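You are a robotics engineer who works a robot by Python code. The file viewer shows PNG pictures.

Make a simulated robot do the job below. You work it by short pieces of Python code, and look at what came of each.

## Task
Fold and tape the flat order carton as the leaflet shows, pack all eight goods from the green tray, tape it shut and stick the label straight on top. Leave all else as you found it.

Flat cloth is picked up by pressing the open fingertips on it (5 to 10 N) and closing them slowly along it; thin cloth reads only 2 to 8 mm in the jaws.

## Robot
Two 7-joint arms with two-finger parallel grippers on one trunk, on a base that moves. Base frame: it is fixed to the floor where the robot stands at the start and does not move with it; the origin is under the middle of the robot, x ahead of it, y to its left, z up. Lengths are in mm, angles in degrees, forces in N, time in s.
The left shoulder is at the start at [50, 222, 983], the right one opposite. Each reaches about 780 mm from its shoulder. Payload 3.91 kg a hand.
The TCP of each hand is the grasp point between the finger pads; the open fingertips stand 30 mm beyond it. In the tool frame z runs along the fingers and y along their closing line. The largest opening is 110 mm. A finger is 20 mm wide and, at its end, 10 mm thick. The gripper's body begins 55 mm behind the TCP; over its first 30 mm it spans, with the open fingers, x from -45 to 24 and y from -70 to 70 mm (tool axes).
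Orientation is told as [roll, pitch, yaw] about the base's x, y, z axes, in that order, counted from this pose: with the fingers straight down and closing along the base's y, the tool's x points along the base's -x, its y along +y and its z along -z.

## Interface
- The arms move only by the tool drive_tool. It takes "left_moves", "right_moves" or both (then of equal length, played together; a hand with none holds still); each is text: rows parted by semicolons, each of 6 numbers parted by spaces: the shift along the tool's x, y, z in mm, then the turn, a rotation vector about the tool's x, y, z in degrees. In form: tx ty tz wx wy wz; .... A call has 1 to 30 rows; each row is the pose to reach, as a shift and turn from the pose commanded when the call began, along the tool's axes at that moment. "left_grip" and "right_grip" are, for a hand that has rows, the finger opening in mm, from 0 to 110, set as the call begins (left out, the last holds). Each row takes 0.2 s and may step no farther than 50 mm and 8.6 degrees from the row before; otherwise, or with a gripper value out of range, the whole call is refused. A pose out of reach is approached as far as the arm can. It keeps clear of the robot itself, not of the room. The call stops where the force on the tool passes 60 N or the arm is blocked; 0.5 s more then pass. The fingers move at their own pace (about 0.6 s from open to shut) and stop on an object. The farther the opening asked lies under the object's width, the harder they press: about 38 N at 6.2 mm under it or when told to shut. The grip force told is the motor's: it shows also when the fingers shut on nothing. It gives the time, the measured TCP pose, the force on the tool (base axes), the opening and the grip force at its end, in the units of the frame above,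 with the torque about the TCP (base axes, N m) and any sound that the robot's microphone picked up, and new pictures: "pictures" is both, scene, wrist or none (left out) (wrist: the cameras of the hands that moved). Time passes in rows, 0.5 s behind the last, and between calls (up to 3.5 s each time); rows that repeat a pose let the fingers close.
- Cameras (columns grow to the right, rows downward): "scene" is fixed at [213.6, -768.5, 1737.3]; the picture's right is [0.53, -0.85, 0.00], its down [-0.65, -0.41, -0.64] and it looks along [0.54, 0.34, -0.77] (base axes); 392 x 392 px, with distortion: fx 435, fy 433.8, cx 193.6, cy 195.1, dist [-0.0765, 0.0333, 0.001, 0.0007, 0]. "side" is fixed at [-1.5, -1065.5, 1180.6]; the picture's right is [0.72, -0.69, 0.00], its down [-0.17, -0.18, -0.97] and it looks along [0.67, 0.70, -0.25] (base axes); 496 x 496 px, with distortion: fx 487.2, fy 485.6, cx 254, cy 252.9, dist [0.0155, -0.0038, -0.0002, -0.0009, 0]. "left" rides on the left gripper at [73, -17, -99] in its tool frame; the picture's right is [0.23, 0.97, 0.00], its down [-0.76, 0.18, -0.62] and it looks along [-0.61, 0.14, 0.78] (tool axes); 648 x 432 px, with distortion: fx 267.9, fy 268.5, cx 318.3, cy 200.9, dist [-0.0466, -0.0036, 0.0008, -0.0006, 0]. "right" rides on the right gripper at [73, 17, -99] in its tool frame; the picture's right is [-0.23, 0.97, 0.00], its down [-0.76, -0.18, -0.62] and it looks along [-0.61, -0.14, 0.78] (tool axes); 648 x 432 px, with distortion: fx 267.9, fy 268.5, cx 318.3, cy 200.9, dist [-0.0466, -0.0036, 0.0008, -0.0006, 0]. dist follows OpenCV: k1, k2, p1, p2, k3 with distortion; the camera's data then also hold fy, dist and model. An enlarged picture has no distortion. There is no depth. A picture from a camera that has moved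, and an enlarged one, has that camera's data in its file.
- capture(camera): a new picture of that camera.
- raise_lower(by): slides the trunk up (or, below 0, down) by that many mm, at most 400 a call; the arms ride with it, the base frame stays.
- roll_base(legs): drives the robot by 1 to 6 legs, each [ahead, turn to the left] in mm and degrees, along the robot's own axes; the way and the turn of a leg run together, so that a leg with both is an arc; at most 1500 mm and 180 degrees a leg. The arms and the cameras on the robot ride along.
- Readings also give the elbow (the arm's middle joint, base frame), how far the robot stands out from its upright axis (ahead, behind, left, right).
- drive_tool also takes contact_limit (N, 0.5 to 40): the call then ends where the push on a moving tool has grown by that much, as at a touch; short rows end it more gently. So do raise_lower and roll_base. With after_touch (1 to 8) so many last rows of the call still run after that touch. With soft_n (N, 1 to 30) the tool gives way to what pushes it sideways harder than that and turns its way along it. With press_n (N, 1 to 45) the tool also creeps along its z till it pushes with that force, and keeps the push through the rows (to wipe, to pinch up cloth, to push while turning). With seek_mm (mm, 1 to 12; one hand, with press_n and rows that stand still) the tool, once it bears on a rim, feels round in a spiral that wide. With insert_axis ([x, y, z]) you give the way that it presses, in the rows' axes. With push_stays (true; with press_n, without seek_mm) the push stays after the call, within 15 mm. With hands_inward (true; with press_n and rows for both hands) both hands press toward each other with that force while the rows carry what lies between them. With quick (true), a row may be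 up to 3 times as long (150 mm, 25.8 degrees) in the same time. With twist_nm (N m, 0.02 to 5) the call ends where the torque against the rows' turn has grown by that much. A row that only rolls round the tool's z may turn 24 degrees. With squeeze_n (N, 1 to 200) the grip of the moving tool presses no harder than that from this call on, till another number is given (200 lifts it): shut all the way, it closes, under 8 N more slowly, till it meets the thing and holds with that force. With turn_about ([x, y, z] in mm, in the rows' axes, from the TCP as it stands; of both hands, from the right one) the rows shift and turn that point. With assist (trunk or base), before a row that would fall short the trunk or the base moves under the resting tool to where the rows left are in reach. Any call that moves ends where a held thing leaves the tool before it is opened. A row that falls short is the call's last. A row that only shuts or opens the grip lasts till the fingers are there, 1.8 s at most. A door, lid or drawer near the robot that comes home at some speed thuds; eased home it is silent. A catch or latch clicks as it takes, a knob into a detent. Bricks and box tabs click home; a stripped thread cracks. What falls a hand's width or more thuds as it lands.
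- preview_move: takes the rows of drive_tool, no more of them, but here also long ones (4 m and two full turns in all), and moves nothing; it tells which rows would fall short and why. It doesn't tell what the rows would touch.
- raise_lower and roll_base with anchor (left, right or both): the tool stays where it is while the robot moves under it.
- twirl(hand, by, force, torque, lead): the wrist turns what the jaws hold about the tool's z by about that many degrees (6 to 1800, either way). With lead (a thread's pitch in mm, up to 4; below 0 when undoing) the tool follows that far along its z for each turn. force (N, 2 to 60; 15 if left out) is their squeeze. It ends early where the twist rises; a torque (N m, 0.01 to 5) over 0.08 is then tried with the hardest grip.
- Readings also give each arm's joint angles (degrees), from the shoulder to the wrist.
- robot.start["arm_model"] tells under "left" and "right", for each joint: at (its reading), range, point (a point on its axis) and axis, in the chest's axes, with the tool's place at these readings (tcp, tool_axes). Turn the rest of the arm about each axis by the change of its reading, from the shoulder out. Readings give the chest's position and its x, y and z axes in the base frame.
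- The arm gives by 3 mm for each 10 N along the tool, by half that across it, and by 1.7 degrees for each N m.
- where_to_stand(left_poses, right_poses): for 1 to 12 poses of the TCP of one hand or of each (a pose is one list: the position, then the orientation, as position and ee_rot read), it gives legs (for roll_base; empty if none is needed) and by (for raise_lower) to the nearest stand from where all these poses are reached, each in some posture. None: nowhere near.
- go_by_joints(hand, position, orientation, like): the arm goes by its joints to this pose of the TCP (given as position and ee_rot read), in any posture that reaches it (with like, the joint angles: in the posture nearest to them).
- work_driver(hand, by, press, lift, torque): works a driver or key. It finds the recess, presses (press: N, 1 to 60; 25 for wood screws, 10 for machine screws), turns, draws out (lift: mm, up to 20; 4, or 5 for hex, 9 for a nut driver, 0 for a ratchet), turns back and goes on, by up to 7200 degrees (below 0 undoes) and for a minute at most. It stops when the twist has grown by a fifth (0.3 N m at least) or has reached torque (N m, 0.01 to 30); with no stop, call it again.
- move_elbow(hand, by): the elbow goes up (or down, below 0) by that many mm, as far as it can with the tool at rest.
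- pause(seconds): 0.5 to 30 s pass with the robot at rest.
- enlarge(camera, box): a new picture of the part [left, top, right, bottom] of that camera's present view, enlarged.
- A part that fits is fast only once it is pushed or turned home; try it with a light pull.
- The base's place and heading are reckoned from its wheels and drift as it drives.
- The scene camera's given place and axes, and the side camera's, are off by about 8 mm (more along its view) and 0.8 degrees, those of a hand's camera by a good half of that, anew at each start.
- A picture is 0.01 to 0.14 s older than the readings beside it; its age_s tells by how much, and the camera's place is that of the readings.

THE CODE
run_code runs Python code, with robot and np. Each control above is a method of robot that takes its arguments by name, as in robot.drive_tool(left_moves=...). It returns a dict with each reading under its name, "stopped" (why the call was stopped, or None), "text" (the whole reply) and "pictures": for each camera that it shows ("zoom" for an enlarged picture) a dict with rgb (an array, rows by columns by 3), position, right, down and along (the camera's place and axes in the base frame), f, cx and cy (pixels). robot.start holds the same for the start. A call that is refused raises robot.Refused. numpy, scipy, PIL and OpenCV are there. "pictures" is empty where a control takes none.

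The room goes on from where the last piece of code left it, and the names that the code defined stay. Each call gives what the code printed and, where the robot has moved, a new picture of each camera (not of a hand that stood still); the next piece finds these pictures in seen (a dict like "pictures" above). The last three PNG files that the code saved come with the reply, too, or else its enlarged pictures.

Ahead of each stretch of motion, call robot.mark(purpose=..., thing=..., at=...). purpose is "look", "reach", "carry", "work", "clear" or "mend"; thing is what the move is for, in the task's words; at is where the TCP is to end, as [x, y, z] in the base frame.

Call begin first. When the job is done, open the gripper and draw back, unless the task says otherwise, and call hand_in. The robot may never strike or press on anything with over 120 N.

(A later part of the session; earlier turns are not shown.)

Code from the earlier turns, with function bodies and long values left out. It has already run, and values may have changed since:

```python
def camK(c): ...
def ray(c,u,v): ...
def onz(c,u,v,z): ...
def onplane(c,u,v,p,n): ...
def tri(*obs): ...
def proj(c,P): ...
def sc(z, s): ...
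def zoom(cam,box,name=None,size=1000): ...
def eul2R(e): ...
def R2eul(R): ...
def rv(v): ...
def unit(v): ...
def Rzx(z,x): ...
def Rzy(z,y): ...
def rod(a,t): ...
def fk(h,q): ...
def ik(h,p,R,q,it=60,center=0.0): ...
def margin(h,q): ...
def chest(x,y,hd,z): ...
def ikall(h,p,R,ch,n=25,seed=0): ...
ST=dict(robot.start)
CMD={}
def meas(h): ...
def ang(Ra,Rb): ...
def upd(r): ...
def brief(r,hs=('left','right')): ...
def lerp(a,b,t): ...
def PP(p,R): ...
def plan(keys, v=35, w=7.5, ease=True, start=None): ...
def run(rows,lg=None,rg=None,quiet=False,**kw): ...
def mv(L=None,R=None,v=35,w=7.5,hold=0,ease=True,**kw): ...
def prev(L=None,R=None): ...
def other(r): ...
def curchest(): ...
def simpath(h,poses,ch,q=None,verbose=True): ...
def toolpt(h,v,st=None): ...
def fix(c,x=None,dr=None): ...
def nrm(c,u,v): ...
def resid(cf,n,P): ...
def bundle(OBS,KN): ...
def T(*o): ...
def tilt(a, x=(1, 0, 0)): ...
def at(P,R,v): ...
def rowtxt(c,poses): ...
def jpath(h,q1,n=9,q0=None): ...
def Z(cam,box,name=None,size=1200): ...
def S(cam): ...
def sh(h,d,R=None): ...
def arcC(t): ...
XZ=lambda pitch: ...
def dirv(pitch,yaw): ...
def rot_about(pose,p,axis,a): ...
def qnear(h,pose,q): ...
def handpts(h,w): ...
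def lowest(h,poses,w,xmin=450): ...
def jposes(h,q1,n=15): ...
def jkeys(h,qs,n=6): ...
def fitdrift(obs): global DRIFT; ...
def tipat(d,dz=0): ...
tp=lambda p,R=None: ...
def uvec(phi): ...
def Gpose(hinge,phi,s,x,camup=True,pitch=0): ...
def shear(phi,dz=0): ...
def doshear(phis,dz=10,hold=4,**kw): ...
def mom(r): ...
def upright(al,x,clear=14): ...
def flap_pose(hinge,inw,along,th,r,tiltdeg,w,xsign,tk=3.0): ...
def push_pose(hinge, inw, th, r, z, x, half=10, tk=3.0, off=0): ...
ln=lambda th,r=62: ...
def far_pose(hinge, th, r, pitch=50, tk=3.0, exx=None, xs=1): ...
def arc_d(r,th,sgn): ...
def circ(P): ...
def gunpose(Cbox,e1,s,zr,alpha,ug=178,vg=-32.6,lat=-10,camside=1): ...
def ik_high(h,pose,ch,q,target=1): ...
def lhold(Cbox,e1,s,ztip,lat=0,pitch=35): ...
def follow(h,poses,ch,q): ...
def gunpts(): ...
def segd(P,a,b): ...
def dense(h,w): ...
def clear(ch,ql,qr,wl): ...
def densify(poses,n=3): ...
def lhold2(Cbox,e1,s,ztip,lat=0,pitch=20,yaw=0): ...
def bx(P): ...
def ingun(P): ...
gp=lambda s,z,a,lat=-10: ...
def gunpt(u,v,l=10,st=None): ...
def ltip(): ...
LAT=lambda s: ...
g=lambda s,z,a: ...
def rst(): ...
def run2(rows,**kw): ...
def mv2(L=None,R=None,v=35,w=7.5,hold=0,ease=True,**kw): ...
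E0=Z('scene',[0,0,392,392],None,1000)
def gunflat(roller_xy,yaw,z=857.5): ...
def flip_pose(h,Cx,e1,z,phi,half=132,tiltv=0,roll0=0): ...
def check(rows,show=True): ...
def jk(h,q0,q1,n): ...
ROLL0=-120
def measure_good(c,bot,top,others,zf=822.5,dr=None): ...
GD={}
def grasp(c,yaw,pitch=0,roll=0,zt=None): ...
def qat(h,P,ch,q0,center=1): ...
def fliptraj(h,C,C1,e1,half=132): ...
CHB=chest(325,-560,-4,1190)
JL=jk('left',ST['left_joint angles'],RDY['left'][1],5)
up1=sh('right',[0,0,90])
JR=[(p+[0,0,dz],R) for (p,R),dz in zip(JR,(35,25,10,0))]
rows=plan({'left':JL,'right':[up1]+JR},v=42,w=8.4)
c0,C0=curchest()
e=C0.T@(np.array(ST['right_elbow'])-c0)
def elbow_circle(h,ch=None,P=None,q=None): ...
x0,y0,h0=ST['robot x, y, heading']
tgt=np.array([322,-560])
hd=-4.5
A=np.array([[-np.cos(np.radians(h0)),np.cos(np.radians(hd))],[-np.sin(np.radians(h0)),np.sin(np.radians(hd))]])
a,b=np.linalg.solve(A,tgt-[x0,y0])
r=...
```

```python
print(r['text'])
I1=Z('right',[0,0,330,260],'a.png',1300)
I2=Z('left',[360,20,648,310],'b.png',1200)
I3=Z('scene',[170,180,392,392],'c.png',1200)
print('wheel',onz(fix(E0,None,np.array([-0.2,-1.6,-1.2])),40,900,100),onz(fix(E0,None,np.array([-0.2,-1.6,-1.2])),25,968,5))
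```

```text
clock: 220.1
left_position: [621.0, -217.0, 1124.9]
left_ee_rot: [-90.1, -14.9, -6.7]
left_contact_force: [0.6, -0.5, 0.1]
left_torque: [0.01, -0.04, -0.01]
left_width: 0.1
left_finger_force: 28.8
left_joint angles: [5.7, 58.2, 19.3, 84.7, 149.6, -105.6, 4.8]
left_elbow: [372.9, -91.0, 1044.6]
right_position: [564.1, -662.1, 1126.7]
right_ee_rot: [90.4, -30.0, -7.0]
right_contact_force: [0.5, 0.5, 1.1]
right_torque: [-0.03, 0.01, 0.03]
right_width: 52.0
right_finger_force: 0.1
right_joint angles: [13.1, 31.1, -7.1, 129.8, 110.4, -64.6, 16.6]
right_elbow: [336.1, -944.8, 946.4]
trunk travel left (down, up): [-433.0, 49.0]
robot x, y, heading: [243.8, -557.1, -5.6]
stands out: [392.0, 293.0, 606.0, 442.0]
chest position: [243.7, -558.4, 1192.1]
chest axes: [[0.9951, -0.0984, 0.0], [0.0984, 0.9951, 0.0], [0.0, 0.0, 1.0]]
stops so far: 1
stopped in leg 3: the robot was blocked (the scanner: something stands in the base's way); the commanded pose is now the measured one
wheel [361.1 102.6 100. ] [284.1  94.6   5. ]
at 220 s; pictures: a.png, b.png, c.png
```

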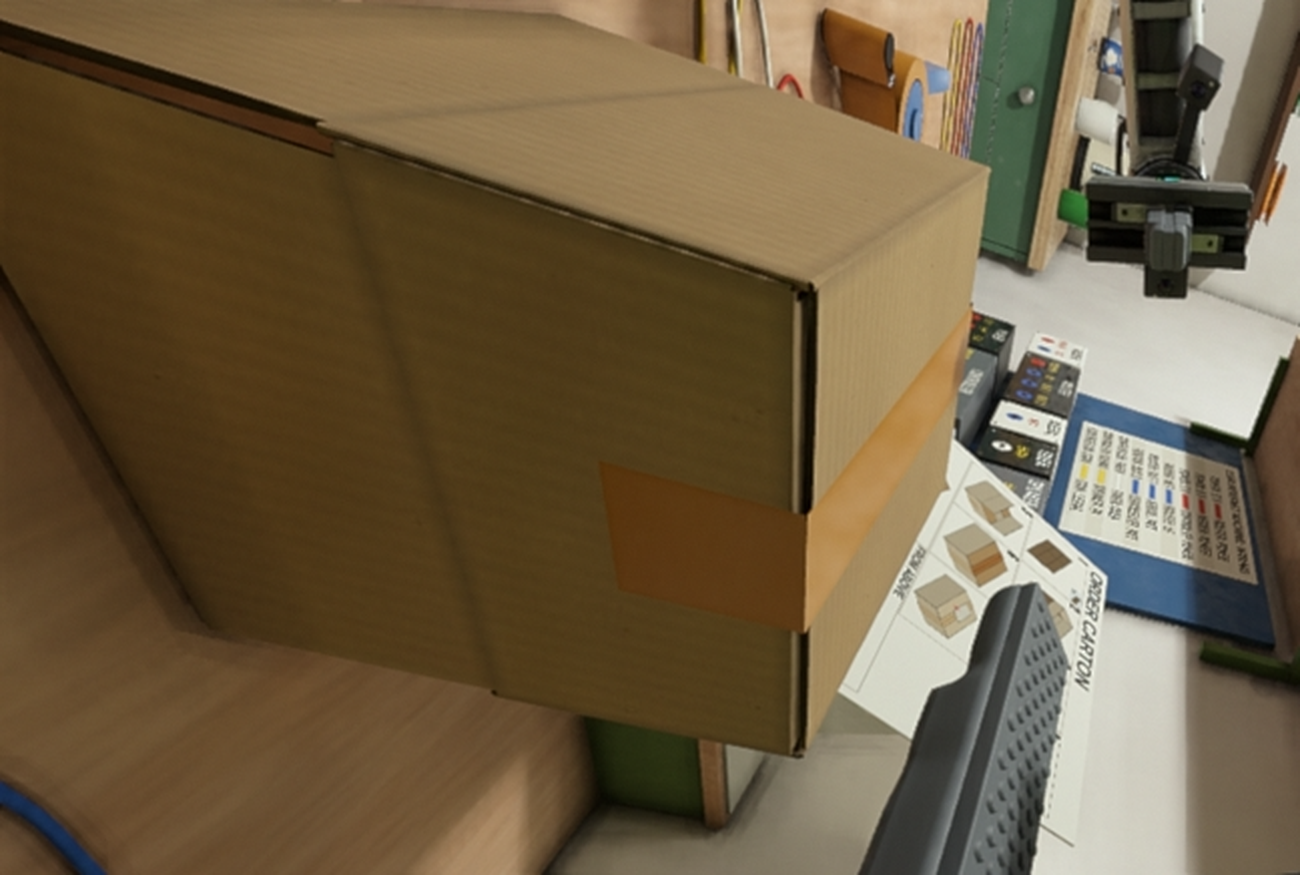

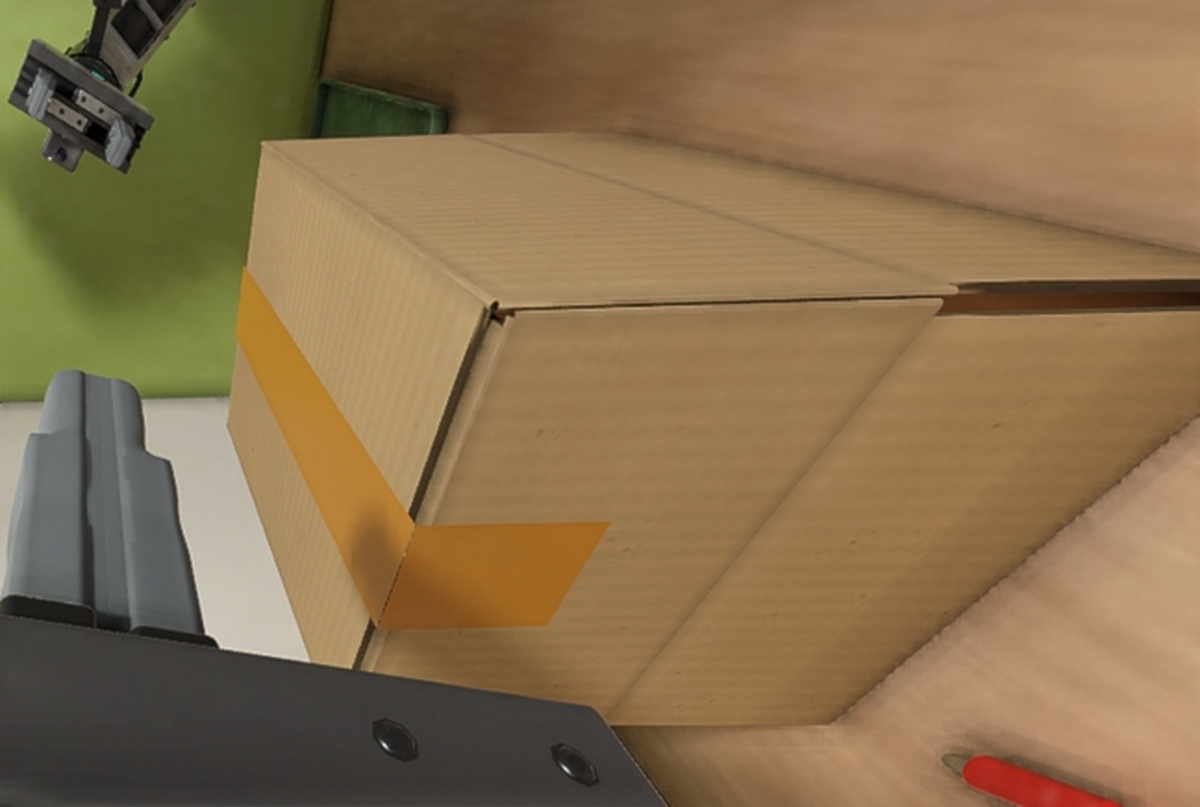

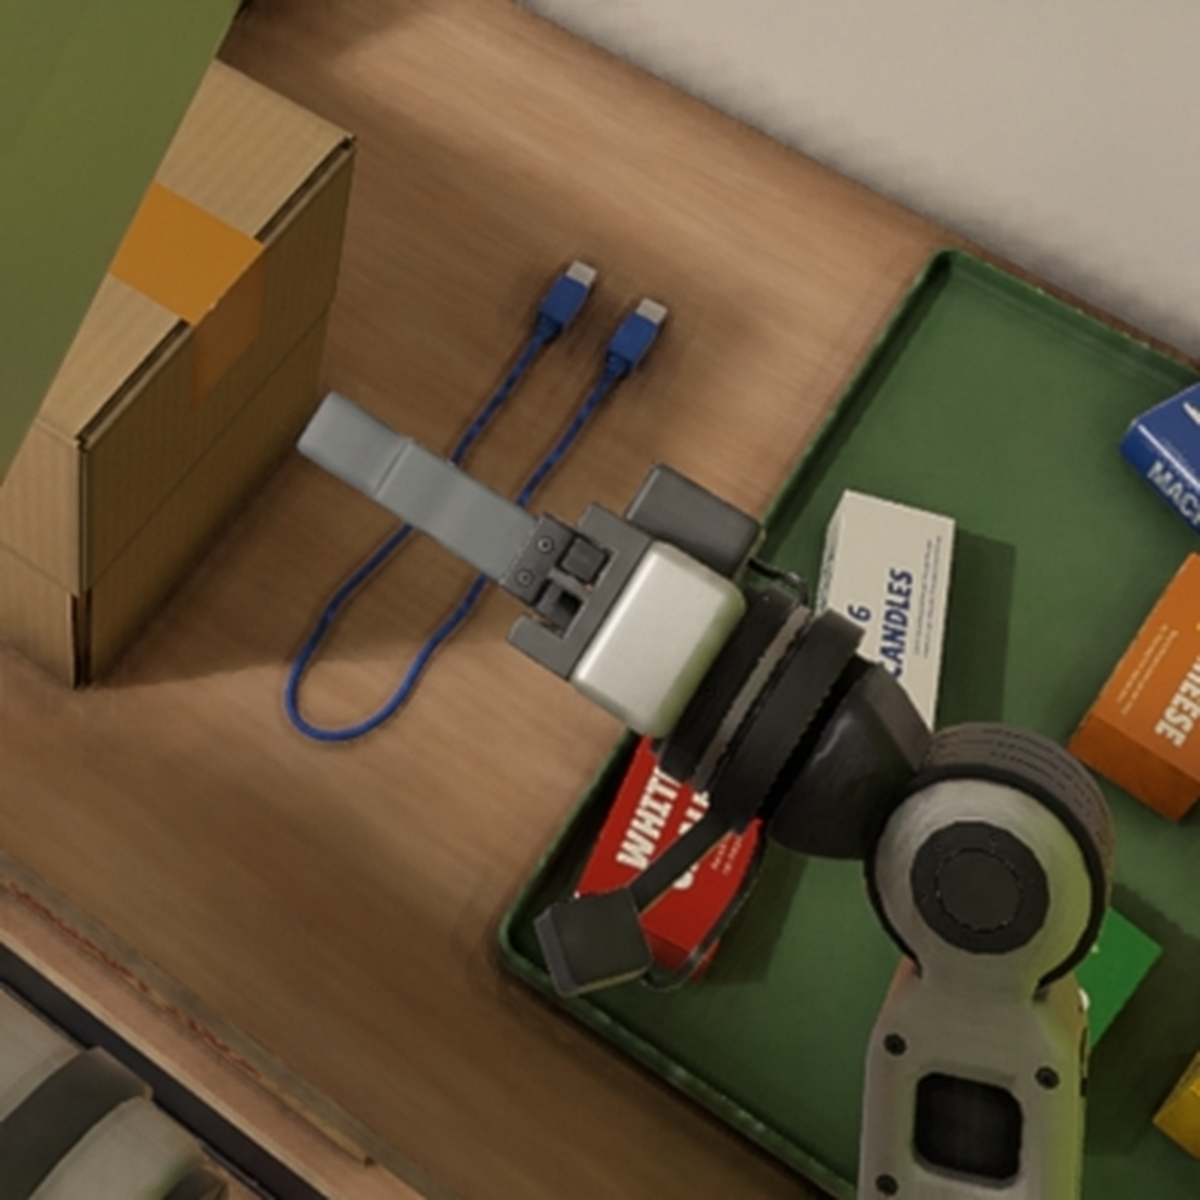

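```python
NR=T((I1,812,287),(I2,263,143)); NL=T((I1,990,168),(I2,496,302)); FRr=T((I1,801,756),(I2,227,427)); print(NR,NL,FRr)
print('onz',onz(fix(I1),812,287,1021.5),onz(fix(I2),496,302,1021.5),onz(fix(I1),801,756,1021.5))
print('tape R',T((I1,807,514),(I2,245,266)),T((I1,805,631),(I2,237,342)),'tape L',T((I1,971,310),(I2,414,524)))
DRIFT=fitdrift([(I3,82,440,NR[0]),(I3,354,137,FRr[0]),(I3,315,420,toolpt('right',[0,-36,30]) if toolpt('right',[0,-36,30])[2]>1126 else toolpt('right',[0,36,30]))])
print('chalk',onz(fix(I3),576,896,845),'cand fl',onz(fix(I3),846,490,853),'table edge',onz(fix(I3),0,868,820),onz(fix(I3),440,1195,820),'lead',onz(fix(I3),288,700,822),onz(fix(I3),330,600,822),onz(fix(I3),455,455,822))
```

```text
(array([ 578.5, -528.4, 1023.1]), [1.1, 1.1]) (array([ 603.6, -268.9, 1024.1]), [0.1, 0.1]) (array([ 761.3, -548.3, 1023.2]), [0.8, 0.8])
onz [ 582.3 -522.1 1021.5] [ 604.6 -273.1 1021.5] [ 770.4 -542.  1021.5]
tape R (array([ 646.1, -538.7, 1024.1]), [1.0, 1.0]) (array([ 695.6, -541.7, 1023.6]), [0.9, 0.9]) tape L (array([ 674.2, -278.1, 1024. ]), [1.4, 1.4])
drift [-3.8 -5.9 -0.7] -> [-5.2 -4.  -1.4] res [-1.5  0.2  0.9 -1.2  0.6  0.7]
chalk [ 596.9 -749.9  845. ] cand fl [ 826.4 -778.4  853. ] table edge [ 495.4 -542.2  820. ] [ 475.9 -752.2  820. ] lead [ 621.5 -608.2  822. ] [ 673.4 -601.4  822. ] [ 770.4 -616.2  822. ]
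at 220 s; pictures: none, as the robot has not moved
```

```python
Cb0=np.array([682.5,-408.6]); exF=np.array([np.cos(np.radians(-5.8)),np.sin(np.radians(-5.8)),0]); e2F=np.cross([0,0,1],exF); CbP=np.array([640,-435.])
for nm in GD: GD[nm]['c']=GD[nm]['c']+[-7,3,0]
for cz in(1192,1140):
  CHx=chest(243.7,-558.4,-5.6,cz)
  for h in('left','right'):
    F=follow(h,[flip_pose(h,Cb0,exF,928,0,half=160,roll0=ROLL0)]+fliptraj(h,Cb0,CbP,exF),CHx,ST[h+'_joint angles']); print(cz,'flip',h,[round(f[2]) for f in F],[round(f[1]) for f in F],F[1][0].round(),F[1][4].round(),F[-1][0].round(),F[-1][4].round())
def wallgap(el): return round(el[1]-(-1092-0.105*(el[0]-508))-52)
for st in((243.7,-558.4,-5.6,1170),(243.7,-558.4,20,1170),(243.7,-558.4,35,1170),(235,-650,20,1170),(235,-650,35,1170)):
  CHx=chest(*st); o=[]
  for nm,yaw,pit,rol in(('mackerel',52,25,-7),('mackerel',-29,25,0),('soap',0,30,0),('cocoa',76,0,0),('cheese',-9,20,0),('candles',13,10,0),('biscuits',-14,0,0),('tea',-14,0,0),('chalk',2,0,0)):
    q,e,el,wr=qat('right',grasp(GD[nm]['c'],yaw,pit,rol,828),CHx,[70,30,-60,50,70,-70,30]); o.append((nm[:4],round(e),round(q[3]),wallgap(el)))
  for s,lat,pit,z in((62,35,20,828),(62,35,20,1070),(-30,35,0,828),(-30,35,0,1070)):
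    q,e,el,wr=qat('right',grasp(CbP+e2F[:2]*s+exF[:2]*lat,85,pit,0,z),CHx,[80,0,-90,70,70,-90,-40]); o.append(('box',round(e),round(margin('right',q))))
  print(st,o)
```

```text
1192 flip left [1, 5, 6, 7, 9, 10, 12, 14, 15, 13] [0, 0, 0, 0, 0, 0, 0, 0, 0, 0] [  31.   47.  -24.   43.  138. -110.  -48.] [ 459. -145. 1021.] [  14.   48.  -13.   62.  138. -102.  135.] [ 404. -133.  998.]
1192 flip right [36, 34, 35, 38, 40, 42, 42, 38, 17, 24] [0, 0, 0, 0, 0, 0, 0, 0, 0, 0] [ 17.  11. -25.  85. 104. -66. -23.] [ 371. -843.  917.] [ 17.  29. -41.  93. 124. -53. 148.] [ 353. -924.  941.]
1140 flip left [1, 6, 7, 9, 10, 12, 13, 16, 19, 16] [0, 0, 0, 0, 0, 0, 0, 0, 0, 0] [  26.   47.   -9.   56.  134. -109.  -35.] [ 443. -139.  964.] [ 11.  52. -10.  72. 142. -99. 143.] [ 393. -115.  963.]
1140 flip right [38, 36, 37, 40, 40, 38, 36, 29, 12, 20] [0, 0, 0, 0, 0, 0, 0, 0, 0, 0] [ 20.  13. -26.  93. 103. -64. -13.] [ 381. -854.  871.] [ 26.  37. -49. 101. 131. -44. 152.] [ 375. -960.  922.]
(243.7, -558.4, -5.6, 1170) [('mack', 60, 4, 175), ('mack', 32, 23, 171), ('soap', 37, 23, 102), ('coco', 32, 23, 107), ('chee', 0, 66, 50), ('cand', 0, 78, 72), ('bisc', 0, 72, -6), ('tea', 0, 96, -14), ('chal', 0, 105, 39), ('box', 0, 6), ('box', 0, 6), ('box', 0, 11), ('box', 0, 11)]
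(243.7, -558.4, 20, 1170) [('mack', 0, 35, 114), ('mack', 0, 59, 104), ('soap', 0, 48, 58), ('coco', 0, 51, 60), ('chee', 0, 91, 22), ('cand', 0, 104, 41), ('bisc', 0, 91, 1), ('tea', 0, 114, 0), ('chal', 0, 126, 27), ('box', 0, 43), ('box', 0, 29), ('box', 0, 31), ('box', 0, 17)]
(243.7, -558.4, 35, 1170) [('mack', 0, 49, 111), ('mack', 0, 71, 108), ('soap', 0, 55, 87), ('coco', 0, 58, 87), ('chee', 0, 97, 76), ('cand', 0, 112, 80), ('bisc', 0, 93, 54), ('tea', 0, 118, 72), ('chal', 0, 134, 78), ('box', 0, 40), ('box', 0, 27), ('box', 0, 32), ('box', 0, 15)]
(235, -650, 20, 1170) [('mack', 0, 51, 27), ('mack', 0, 63, 49), ('soap', 0, 65, -31), ('coco', 0, 66, -25), ('chee', 0, 97, -44), ('cand', 0, 103, -1), ('bisc', 0, 103, -85), ('tea', 0, 120, -78), ('chal', 0, 123, -2), ('box', 0, 24), ('box', 0, 24), ('box', 0, 28), ('box', 0, 16)]
(235, -650, 35, 1170) [('mack', 0, 65, 22), ('mack', 0, 77, 40), ('soap', 0, 73, -2), ('coco', 0, 75, -4), ('chee', 0, 105, -9), ('cand', 0, 114, 10), ('bisc', 0, 107, -24), ('tea', 0, 127, -17), ('chal', 0, 133, 13), ('box', 0, 47), ('box', 0, 28), ('box', 0, 31), ('box', 0, 16)]
at 220 s; pictures: none, as the robot has not moved
```

```python
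Cb=Cb0.copy(); ex=exF.copy(); e2=e2F.copy(); C3=np.array([Cb[0],Cb[1],0])
fp=lambda h,C,z,a,half:flip_pose(h,C,ex,z,a,half=half,roll0=ROLL0)
Lk=[lerp(CMD['left'],fp('left',Cb,928,0,152),0.5),fp('left',Cb,945,0,150),fp('left',Cb,928,0,139)]
Rk=[lerp(CMD['right'],fp('right',Cb,928,0,165),0.5),fp('right',Cb,945,0,158),fp('right',Cb,928,0,139)]
rows=plan({'left':Lk,'right':Rk},v=[36,32,14],w=8)
for h in rows:
    F=follow(h,rows[h],curchest(),ST[h+'_joint angles']); print(h,[round(f[2]) for f in F],[bx(p+30*R[:,2])[1] for p,R in rows[h]])
r=prev(L=Lk+fliptraj('left',Cb,CbP,ex)[1:],R=Rk+fliptraj('right',Cb,CbP,ex)[1:])
```

```text
left [7, 6, 6, 5, 4, 3, 1, 1, 1, 1] [np.float64(154.2), np.float64(153.9), np.float64(153.5), np.float64(153.2), np.float64(152.3), np.float64(151.4), np.float64(150.5), np.float64(147.3), np.float64(141.8), np.float64(139.0)]
right [17, 21, 27, 33, 38, 41, 38, 36, 35, 35] [np.float64(-229.2), np.float64(-219.3), np.float64(-209.4), np.float64(-199.4), np.float64(-187.6), np.float64(-175.8), np.float64(-164.0), np.float64(-153.3), np.float64(-143.8), np.float64(-139.0)]
every row is in reach
at 220 s; pictures: scene, side
```

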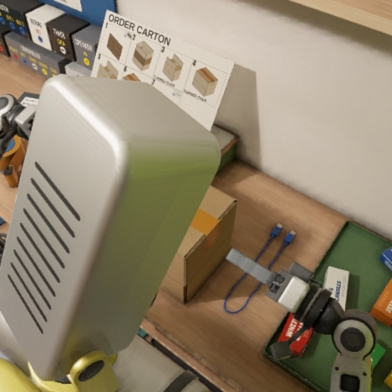

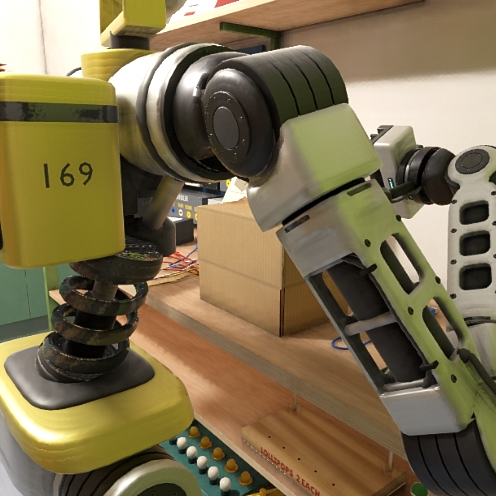

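```python
robot.mark(purpose='reach',thing='carton, to turn it over',at=Rk[-1][0].round().tolist())
r=run(rows,rg=0)
def tips(): print('tips',{h:bx(toolpt(h,[0,0,30])) for h in('left','right')},'elbows',ST['left_elbow'],ST['right_elbow'])
tips()
```

```text
t=222.5 stop=None
 l p[699.8, -241.4, 927.0] e[-89.9, -30.0, -5.8] F[0.2, -0.8, 0.0] T[0.02, 0.0, 0.03] w0.1 g29.1 q[30, 43, -13, 41, 128, -114, -46]
 r p[665.4, -576.8, 928.0] e[90.0, -30.0, -6.2] F[0.8, 1.0, 0.3] T[0.03, -0.01, 0.01] w0.1 g26.4 q[16, 11, -24, 86, 104, -67, -23]
  left joints allow a turn about the tool's z of: [120.0, -230.0] | right joints allow a turn about the tool's z of: [220.0, -150.0] | stops so far: 1
tips {'left': array([  0.3, 138.1, 927. ]), 'right': array([   0.2, -139.1,  928. ])} elbows [461.4, -156.9, 1010.4] [365.4, -841.4, 916.5]
at 222 s; pictures: scene, right, left, side
```

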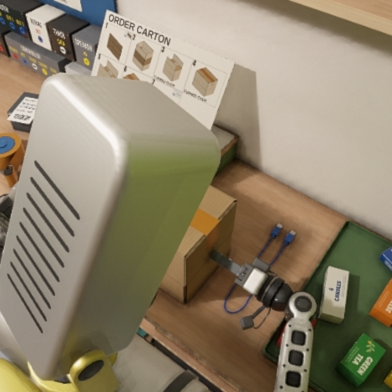

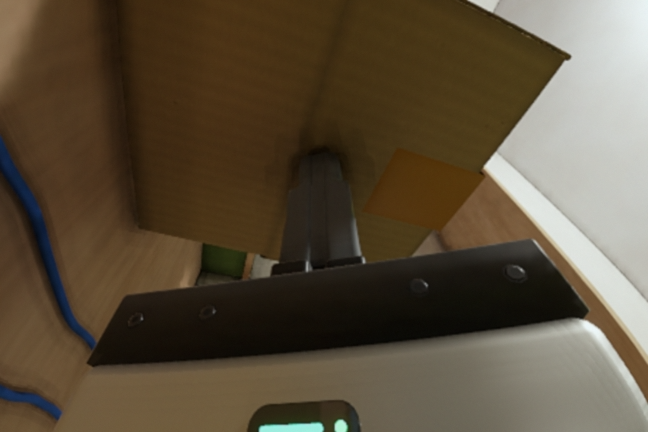

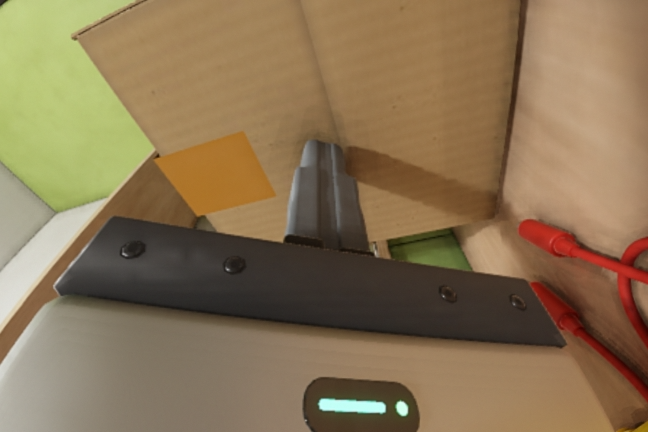

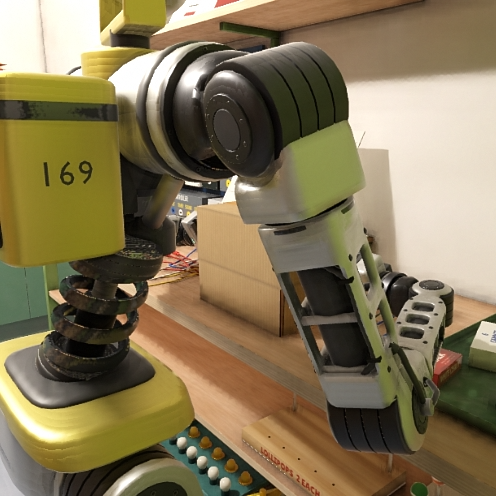

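```python
robot.mark(purpose='carry',thing='carton, turned upright',at=fp('right',CbP,913,180,131)[0].round().tolist())
r=mv2(L=[fp('left',Cb,932,0,135),fp('left',Cb,932,0,128)],R=[fp('right',Cb,931,0,135),fp('right',Cb,931,0,128)],v=[5,3.5],ease=False,hold=1); tips()
```

```text
t=223.5 stop=None
 l p[699.2, -245.1, 933.2] e[-89.6, -30.0, -5.4] F[1.3, 11.8, -0.2] T[0.02, 0.01, 0.01] w0.1 g29.3 q[28, 43, -11, 45, 129, -112, -43]
 r p[667.5, -573.0, 930.6] e[90.0, -30.1, -6.2] F[-0.6, -11.8, 1.3] T[0.01, 0.01, 0.12] w0.1 g27.0 q[17, 10, -24, 85, 103, -67, -23]
  left joints allow a turn about the tool's z of: [130.0, -230.0] | right joints allow a turn about the tool's z of: [220.0, -150.0] | stops so far: 1
tips {'left': array([  0.4, 134.4, 933. ]), 'right': array([   1.9, -135.1,  930.6])} elbows [454.8, -153.9, 1009.9] [372.4, -837.1, 917.0]
at 224 s; pictures: scene, right, left, side
```

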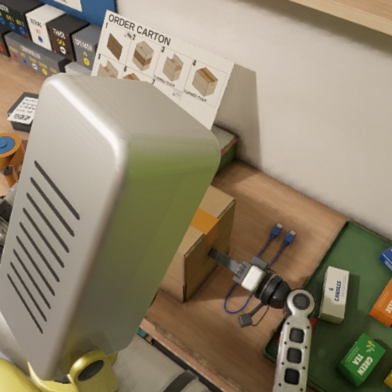

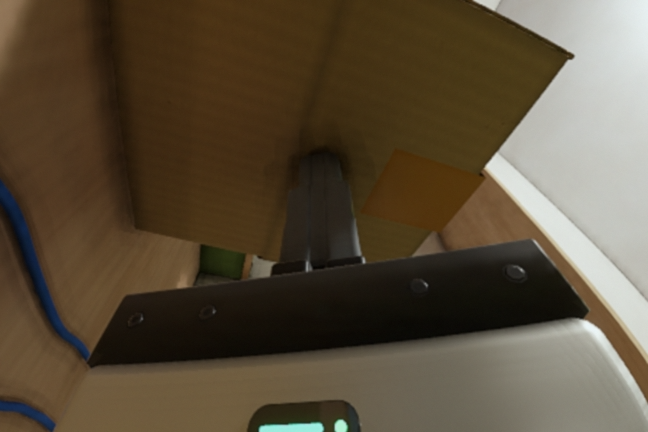

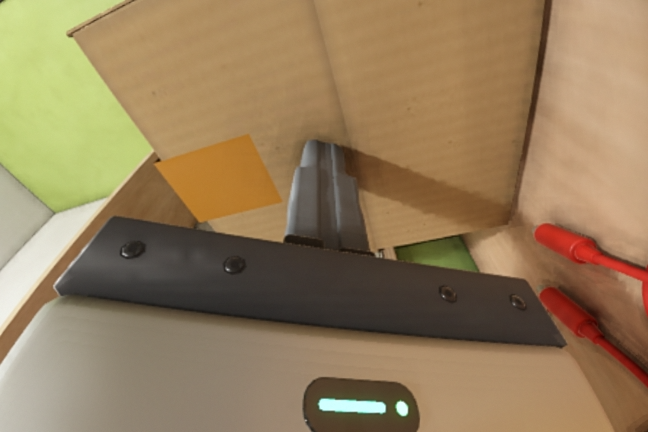

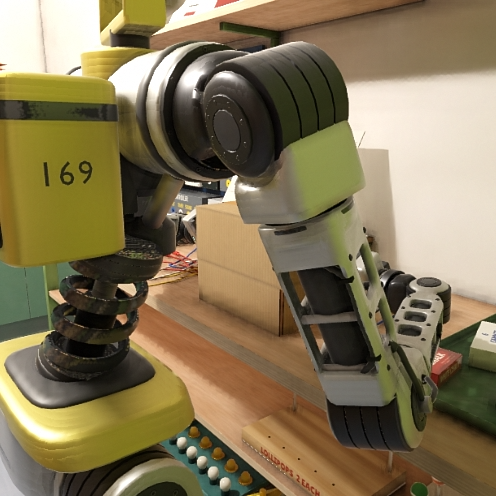

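```python
CbP=np.array([638,-432.])
tr=[(0,958,3),(0.1,982,22),(0.3,990,55),(0.6,990,110),(1,972,180)]
Lk=[fp('left',Cb+(CbP-Cb)*d,z+0.5,a,128) for d,z,a in tr]; Rk=[fp('right',Cb+(CbP-Cb)*d,z-0.5,a,128) for d,z,a in tr]
r=mv2(L=Lk,R=Rk,v=16,w=8.2); tips()
```

```text
t=228.8 stop=None
 l p[656.6, -269.5, 972.8] e[89.7, 30.2, 174.1] F[1.1, 13.1, -0.4] T[0.03, -0.09, -0.03] w0.1 g29.0 q[14, 61, -22, 73, 153, -95, 137]
 r p[624.5, -594.8, 970.7] e[-89.9, 30.3, 173.9] F[-1.7, -12.8, -1.0] T[0.04, 0.08, 0.02] w0.1 g27.4 q[18, 30, -37, 103, 118, -51, 161]
  left joints allow a turn about the tool's z of: [330.0, -40.0] | right joints allow a turn about the tool's z of: [40.0, -340.0] | stops so far: 1
tips {'left': array([-39.8, 105.8, 972.7]), 'right': array([ -38.7, -161.1,  970.7])} elbows [394.2, -93.8, 1043.9] [358.7, -931.2, 944.7]
at 229 s; pictures: scene, right, left, side
```

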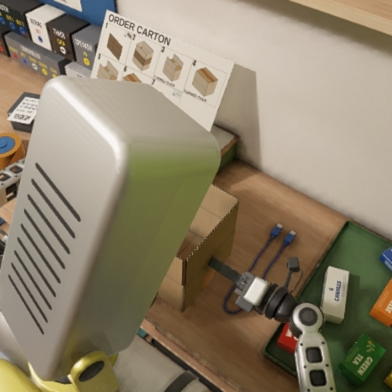

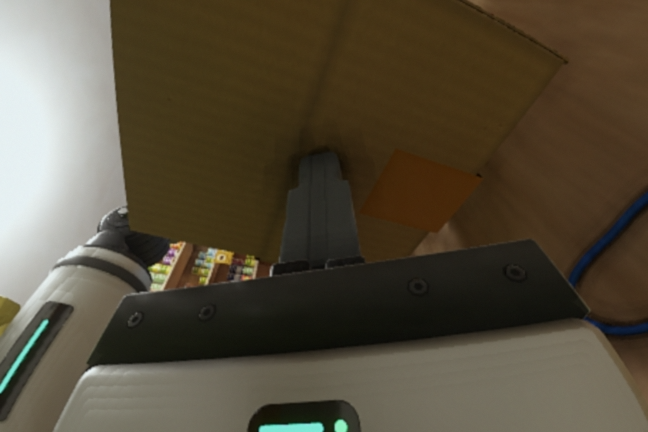

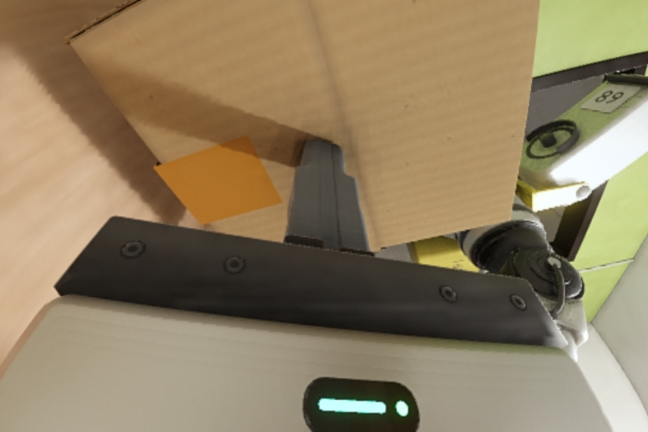

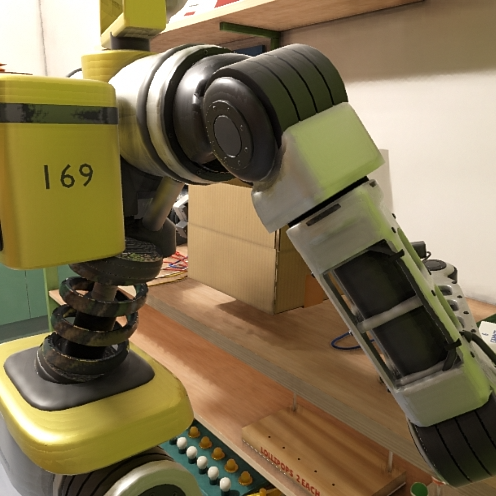

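```python
def fpt(h,C,z,half,t):
    p,R=fp(h,C,z,180,half); tip=p+30*R[:,2]; R2=rv(ex*(-t if h=='right' else t))@R; return (tip-30*R2[:,2],R2)
print((fpt('right',CbP,912,128,4)[0]-190*fpt('right',CbP,912,128,4)[1][:,2]).round())
r=mv2(L=[fpt('left',CbP,922,128,0)],R=[fpt('right',CbP,921,128.5,4)],v=16,quiet=True)
r=mv2(L=[fpt('left',CbP,909.5,128,0)],R=[fpt('right',CbP,908.5,128.5,4)],v=4.2,ease=False,hold=1); tips()
```

```text
[ 603. -778.  927.]
t=231.1 stop=None
 l p[656.3, -268.9, 912.2] e[90.0, 30.3, 174.3] F[0.0, 14.0, 1.4] T[-0.06, 0.09, -0.07] w0.1 g29.4 q[17, 53, -26, 61, 147, -100, 130]
 r p[623.3, -594.2, 916.0] e[-85.9, 30.3, 175.9] F[-2.5, -11.1, 8.6] T[0.31, -0.07, 0.02] w0.1 g26.7 q[16, 28, -39, 96, 117, -53, 154]
  left joints allow a turn about the tool's z of: [310.0, -50.0] | right joints allow a turn about the tool's z of: [40.0, -330.0] | stops so far: 1
tips {'left': array([-40.1, 106.3, 912.2]), 'right': array([ -39.9, -160.7,  914.1])} elbows [411.1, -117.5, 1021.4] [351.1, -924.8, 939.7]
at 231 s; pictures: scene, right, left, side
```

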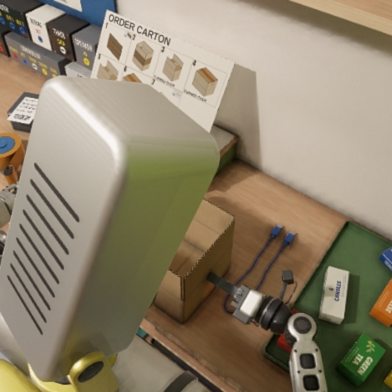

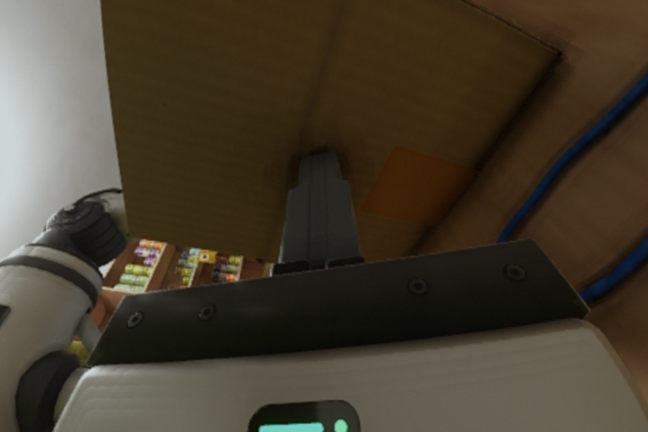

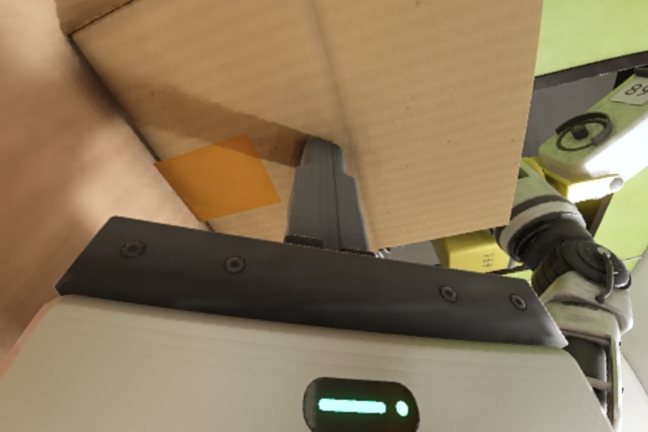

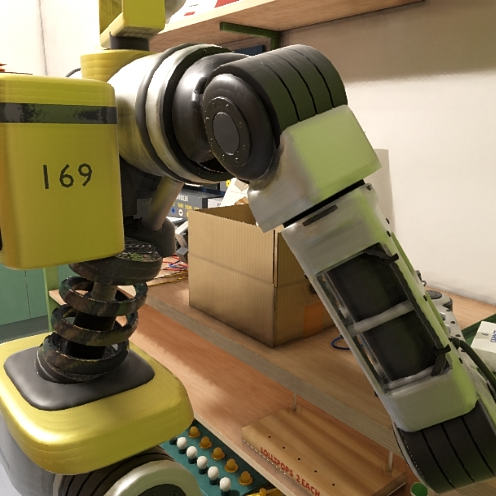

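```python
Cb=np.array([640.,-431.5]); C3=np.array([Cb[0],Cb[1],0])
def obb_d(P,c,ax,half):
    q=np.abs((P-c)@ax)-half; return np.linalg.norm(np.maximum(q,0),axis=1)+np.minimum(q.max(1),0)
def box_obs(top=1022):
    ax=np.column_stack([ex,e2,[0,0,1]]); zc=(820+top)/2; hz=(top-820)/2; C3=np.array([Cb[0],Cb[1],zc])
    return {'far':(C3+ex*89.3,ax,np.array([1.5,131.5,hz])),'near':(C3-ex*89.3,ax,np.array([1.5,131.5,hz])),'left':(C3+e2*130,ax,np.array([90,1.5,hz])),'right':(C3-e2*130,ax,np.array([90,1.5,hz]))}
def good_obb(g_):
    c=np.array(g_['c'],float)-[0,0,g_['H']/2]; return (c,rv([0,0,g_['yaw']]),np.array([g_['L'],g_['W'],g_['H']])/2)
def walld(P): return P[:,1]-(-1092-0.105*(P[:,0]-508))
def backd(P): return 1038+0.1*(P[:,1]+643)-P[:,0]
def armpts(h,q,ch):
    J=fk(h,q)[2]@ch[1].T+ch[0]; return np.vstack([np.linspace(J[1],J[3],6),np.linspace(J[3],J[5],8)]),np.r_[[55]*6,np.linspace(52,46,8)]
def chk(h,rows,w,ch=None,q=None,held=None,skip=(),show=False):
    ch=ch or curchest(); F=follow(h,rows,ch,ST[h+'_joint angles'] if q is None else q); obs=box_obs(); obs.update({k:good_obb(v) for k,v in GD.items() if k not in skip}); out={}
    def put(k,v,i):
        if k not in out or v<out[k][0]: out[k]=(round(float(v),1),i)
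    for i,((p,R),f) in enumerate(zip(rows,F)):
        P=p+dense(h,w)@R.T; A,rad=armpts(h,f[0],ch)
        for k,o in obs.items():
            put(k,obb_d(P,*o).min(),i); put('arm',(obb_d(A,*o)-rad).min(),i)
            if held is not None: put('held-'+k,obb_d(p+held@R.T,*o).min(),i)
        put('wall',walld(P).min(),i); put('back',backd(P).min(),i); put('arm-wall',(walld(A)-rad).min(),i); put('margin',f[2],i); put('-ikerr',-f[1],i)
        if show: print(i,p.round(),f[0].round(),f[4].round())
    print({k:v for k,v in out.items() if v[0]<30},'q end',F[-1][0].round(),'elbow',F[-1][4].round(),len(rows),'rows'); return F
_dense0=dense
def dense(h,w):
    P=[[x,y,z] for x in(-45,) for y in(-28,0,28) for z in(-58,-80,-105)]
    return np.vstack([_dense0(h,w),P])
HOV=grasp([705,-875],0,-8,0,1040)
CH=curchest(); qh=qat('right',HOV,CH,[90,40,-80,80,90,-100,30])[0]; print(qh.round())
a1=fpt('right',CbP,918,152,4); a2=(a1[0]+[0,-25,70],a1[1])
q2=follow('right',[a1,a2],CH,ST['right_joint angles'])[-1][0]
JR=jk('right',q2,qh,4); JR[-1]=HOV
l1=fpt('left',CbP,914,152,0); l2=(l1[0]+[-10,10,50],l1[1]); 
LW=lhold2(CbP+[-50,0],ex,215,1040,0,35,-15)
JL=[lerp(l2,LW,t) for t in(0.25,0.5,0.75,1)]
rows=plan({'left':[l1,l2]+JL,'right':[a1,a2]+JR},v=[16,30,40,40,40,40],w=8.2)
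chk('right',rows['right'],40,show=True); chk('left',rows['left'],0);
```

```text
[ 101.   44.  -94.   79.  101. -102.   30.]
0 [ 621. -597.  913.] [ 19.  31. -43.  96. 121. -50. 152.] [ 357. -936.  948.]
1 [ 620. -611.  919.] [ 20.  35. -45.  97. 125. -50. 151.] [ 357. -951.  959.]
2 [ 620. -621.  944.] [ 23.  39. -47. 101. 129. -48. 152.] [ 362. -971.  976.]
3 [ 620. -631.  971.] [ 27.  44. -49. 105. 133. -45. 154.] [ 367. -990.  997.]
4 [ 620. -638.  989.] [ 31.  46. -51. 106. 135. -45. 154.] [  373. -1000.  1012.]
5 [ 622. -640.  987.] [ 33.  45. -50. 104. 132. -50. 150.] [ 381. -998. 1013.]
6 [ 623. -642.  985.] [ 34.  44. -50. 103. 129. -54. 145.] [ 387. -994. 1012.]
7 [ 625. -643.  983.] [ 35.  43. -49. 102. 125. -58. 141.] [ 394. -990. 1012.]
8 [ 627. -645.  980.] [ 36.  42. -48. 101. 122. -61. 137.] [ 400. -986. 1012.]
9 [ 628. -647.  978.] [ 37.  41. -48. 100. 119. -64. 133.] [ 406. -983. 1014.]
10 [ 631. -651.  976.] [ 39.  40. -48.  99. 116. -67. 128.] [ 413. -981. 1017.]
11 [ 635. -659.  976.] [ 42.  40. -48.  97. 114. -72. 123.] [ 422. -980. 1023.]
12 [ 640. -668.  975.] [ 45.  40. -49.  96. 113. -75. 117.] [ 430. -980. 1030.]
13 [ 644. -676.  974.] [ 48.  40. -51.  94. 112. -78. 111.] [ 438. -981. 1040.]
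14 [ 649. -685.  973.] [ 51.  40. -54.  94. 111. -79. 105.] [ 445. -983. 1051.]
15 [ 653. -693.  973.] [ 54.  41. -56.  93. 109. -80.  99.] [ 451. -986. 1063.]
16 [ 659. -707.  976.] [ 59.  42. -60.  91. 109. -83.  92.] [ 458. -989. 1079.]
17 [ 666. -723.  981.] [ 64.  42. -64.  90. 109. -85.  85.] [ 466. -992. 1098.]
18 [ 673. -739.  987.] [ 69.  43. -69.  88. 109. -87.  79.] [ 471. -994. 1117.]
19 [ 679. -755.  992.] [ 74.  43. -74.  87. 109. -88.  72.] [ 475. -996. 1135.]
20 [ 686. -771.  997.] [ 79.  44. -78.  86. 107. -89.  65.] [ 477. -998. 1152.]
21 [ 692. -793. 1011.] [ 85.  44. -83.  85. 107. -92.  57.] [ 479. -999. 1173.]
22 [ 697. -816. 1027.] [ 91.  44. -88.  83. 107. -95.  50.] [ 480. -999. 1196.]
23 [ 702. -840. 1044.] [ 97.  44. -93.  81. 106. -97.  42.] [ 479. -998. 1217.]
24 [ 707. -863. 1061.] [102.  44. -97.  80. 105. -99.  34.] [ 477. -998. 1235.]
25 [ 709. -875. 1070.] [ 104.   44. -100.   79.  104.  -99.   29.] [ 475. -997. 1244.]
{'right': (2.7, 0), 'arm-wall': (22.4, 4), 'margin': (15.9, 25), '-ikerr': (-0.0, 25)} q end [ 104.   44. -100.   79.  104.  -99.   29.] elbow [ 475. -997. 1244.] 26 rows
{'left': (3.1, 0), 'margin': (9.2, 1), '-ikerr': (-0.0, 25)} q end [-24.  65.  43. 102. 124. -94. 111.] elbow [ 309.  -65. 1083.] 26 rows
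at 231 s; pictures: none, as the robot has not moved
```

```python
a2=(a1[0]+[70,-15,65],a1[1])
q2=follow('right',[a1,a2],CH,ST['right_joint angles'])[-1][0]
JR=jk('right',q2,qh,4); JR[-1]=HOV
JR=[(p+[0,0,dz],R) for (p,R),dz in zip(JR,(10,15,10,0))]
LW=lhold2(CbP+[-10,0],ex,200,1030,0,30,-10)
JL=[lerp(l2,LW,t) for t in(0.25,0.5,0.75,1)]
rows=plan({'left':[l1,l2]+JL,'right':[a1,a2]+JR},v=[14,34,40,40,40,40],w=8.4)
F=chk('right',rows['right'],40); chk('left',rows['left'],0)
print([ (round(f[5][0]),round(f[5][1])) for f in F[::3]])
robot.mark(purpose='clear',thing='carton',at=HOV[0].round().tolist())
r=run(rows); print(ST['right_elbow'])
```

```text
{'far': (29.8, 4), 'right': (1.9, 0), 'margin': (16.0, 25), '-ikerr': (-0.0, 25)} q end [ 104.   44. -100.   79.  104.  -99.   29.] elbow [ 475. -997. 1244.] 26 rows
{'left': (2.3, 0), 'margin': (9.4, 2), '-ikerr': (-0.0, 25)} q end [ -6.  70.  19.  92. 129. -92. 103.] elbow [ 352.  -64. 1093.] 26 rows
[(602, -784), (640, -810), (685, -819), (701, -817), (717, -820), (726, -823), (737, -834), (739, -848), (738, -871)]
t=236.8 stop=None
 l p[647.8, -211.6, 1054.2] e[0.7, 59.8, 94.8] F[-0.2, 0.2, -0.9] T[0.01, 0.0, -0.06] w0.1 g29.5 q[-13, 77, 20, 92, 136, -87, 99]
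 r p[709.3, -877.1, 1070.2] e[0.0, 8.2, 0.1] F[0.6, 0.4, 0.6] T[0.0, 0.0, 0.01] w0.1 g26.8 q[95, 44, -85, 79, 96, -107, 30]
  left joints allow a turn about the tool's z of: [280.0, -80.0] | right joints allow a turn about the tool's z of: [140.0, -200.0] | stops so far: 1
[478.3, -998.5, 1212.3]
at 237 s; pictures: scene, right, left, side
```

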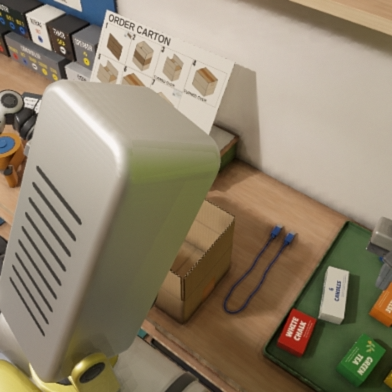

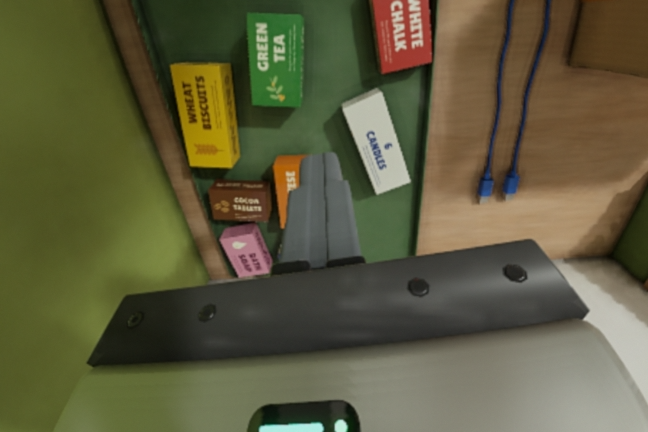

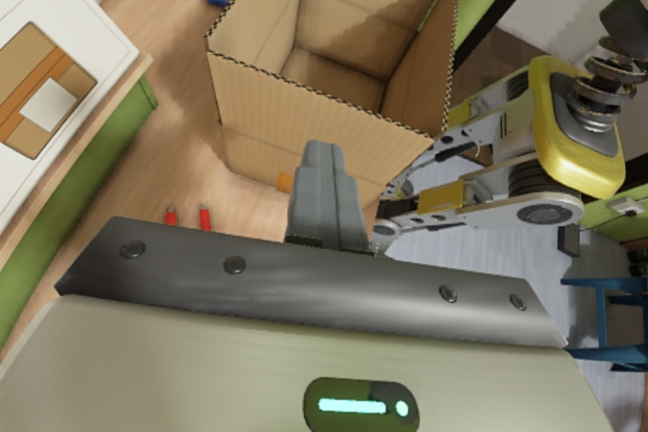

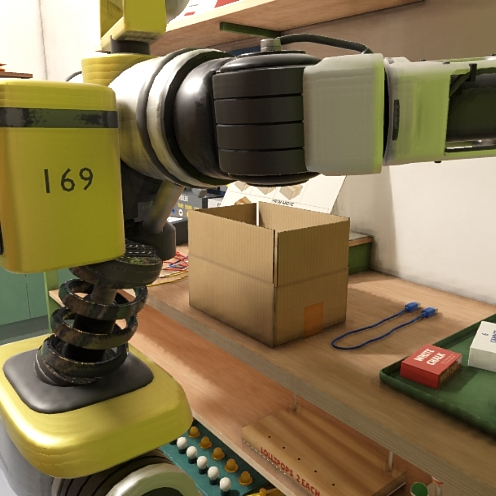

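```python
J1=Z('right',[150,0,460,290],None,1300); J2=Z('side',[170,180,370,360],None,1300); J3=Z('left',[180,0,480,230],None,1300); DR_B0=DRIFT.copy()
robot.mark(purpose='reach',thing='goods in the green tray',at=HOV[0].round().tolist())
r=other(robot.roll_base(legs=[[0,36]],anchor='right')); print(ST['right_elbow'])
```

```text
t=242.5 stop=None
 l p[369.2, -40.3, 1054.9] e[0.4, 60.1, 130.2] F[0.9, -0.4, 0.0] T[-0.01, 0.0, -0.01] w0.1 g29.2 q[-12, 76, 20, 92, 136, -88, 100]
 r p[705.4, -877.6, 1069.5] e[0.0, 7.8, 0.0] F[-0.4, 0.8, -0.5] T[0.02, 0.02, -0.01] w0.1 g27.2 q[96, 106, -81, 109, 98, -112, 34]
  stops so far: 1
base [246.3, -556.5, 30.0] chest [244.4, -559.2, 1186.7] out [416.0, 293.0, 598.0, 575.0]
[488.1, -1009.8, 1179.9]
at 242 s; pictures: scene, left, side, 306_zoom.png, 307_zoom.png, 308_zoom.png
```

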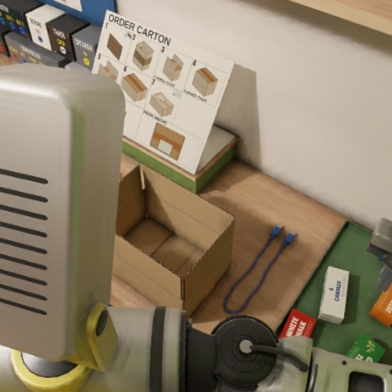

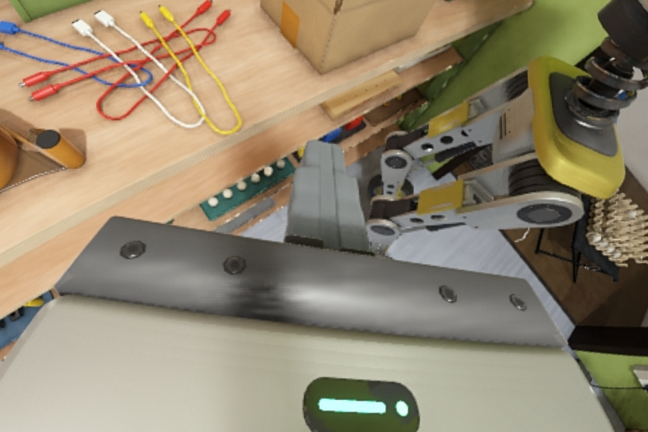

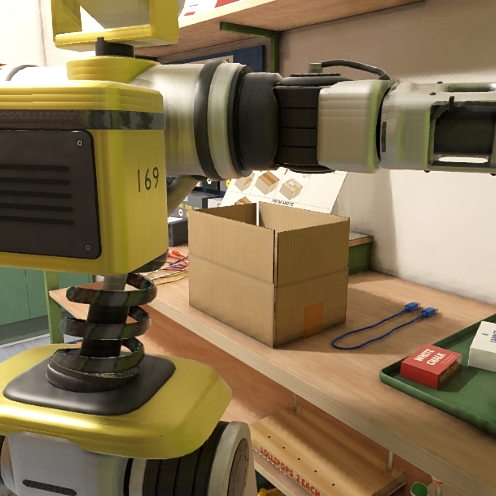

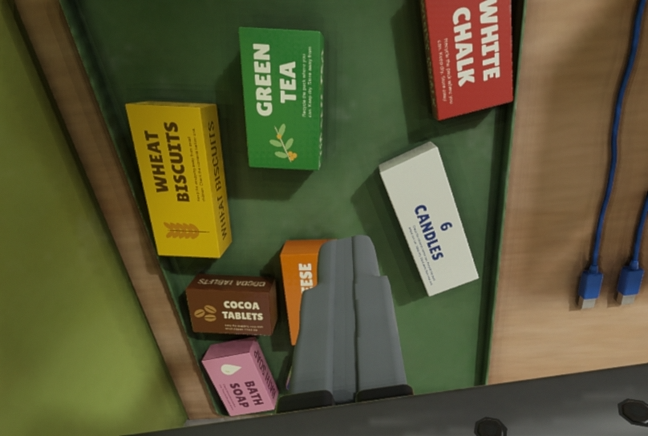

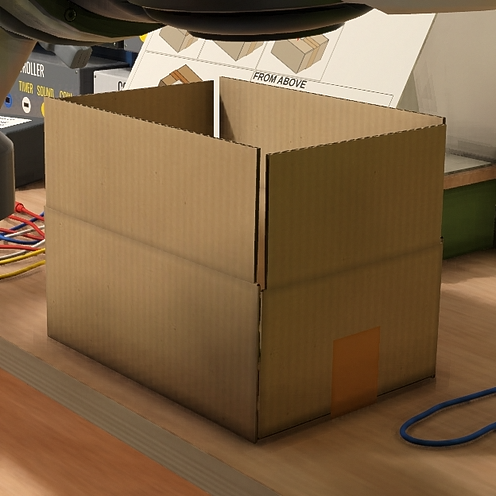

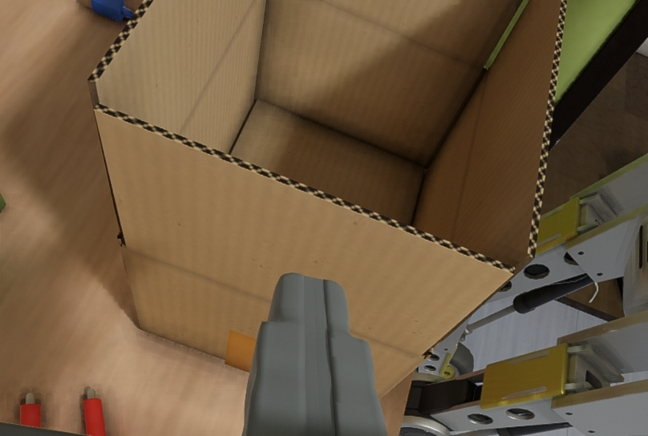

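```python
K1=Z('right',[150,0,640,290],'a.png',1500)
K2=Z('scene',[100,150,392,392],'b.png',1400)
K3=Z('side',[170,180,496,410],'c.png',1500)
```

```text
at 242 s; pictures: a.png, b.png, c.png
```

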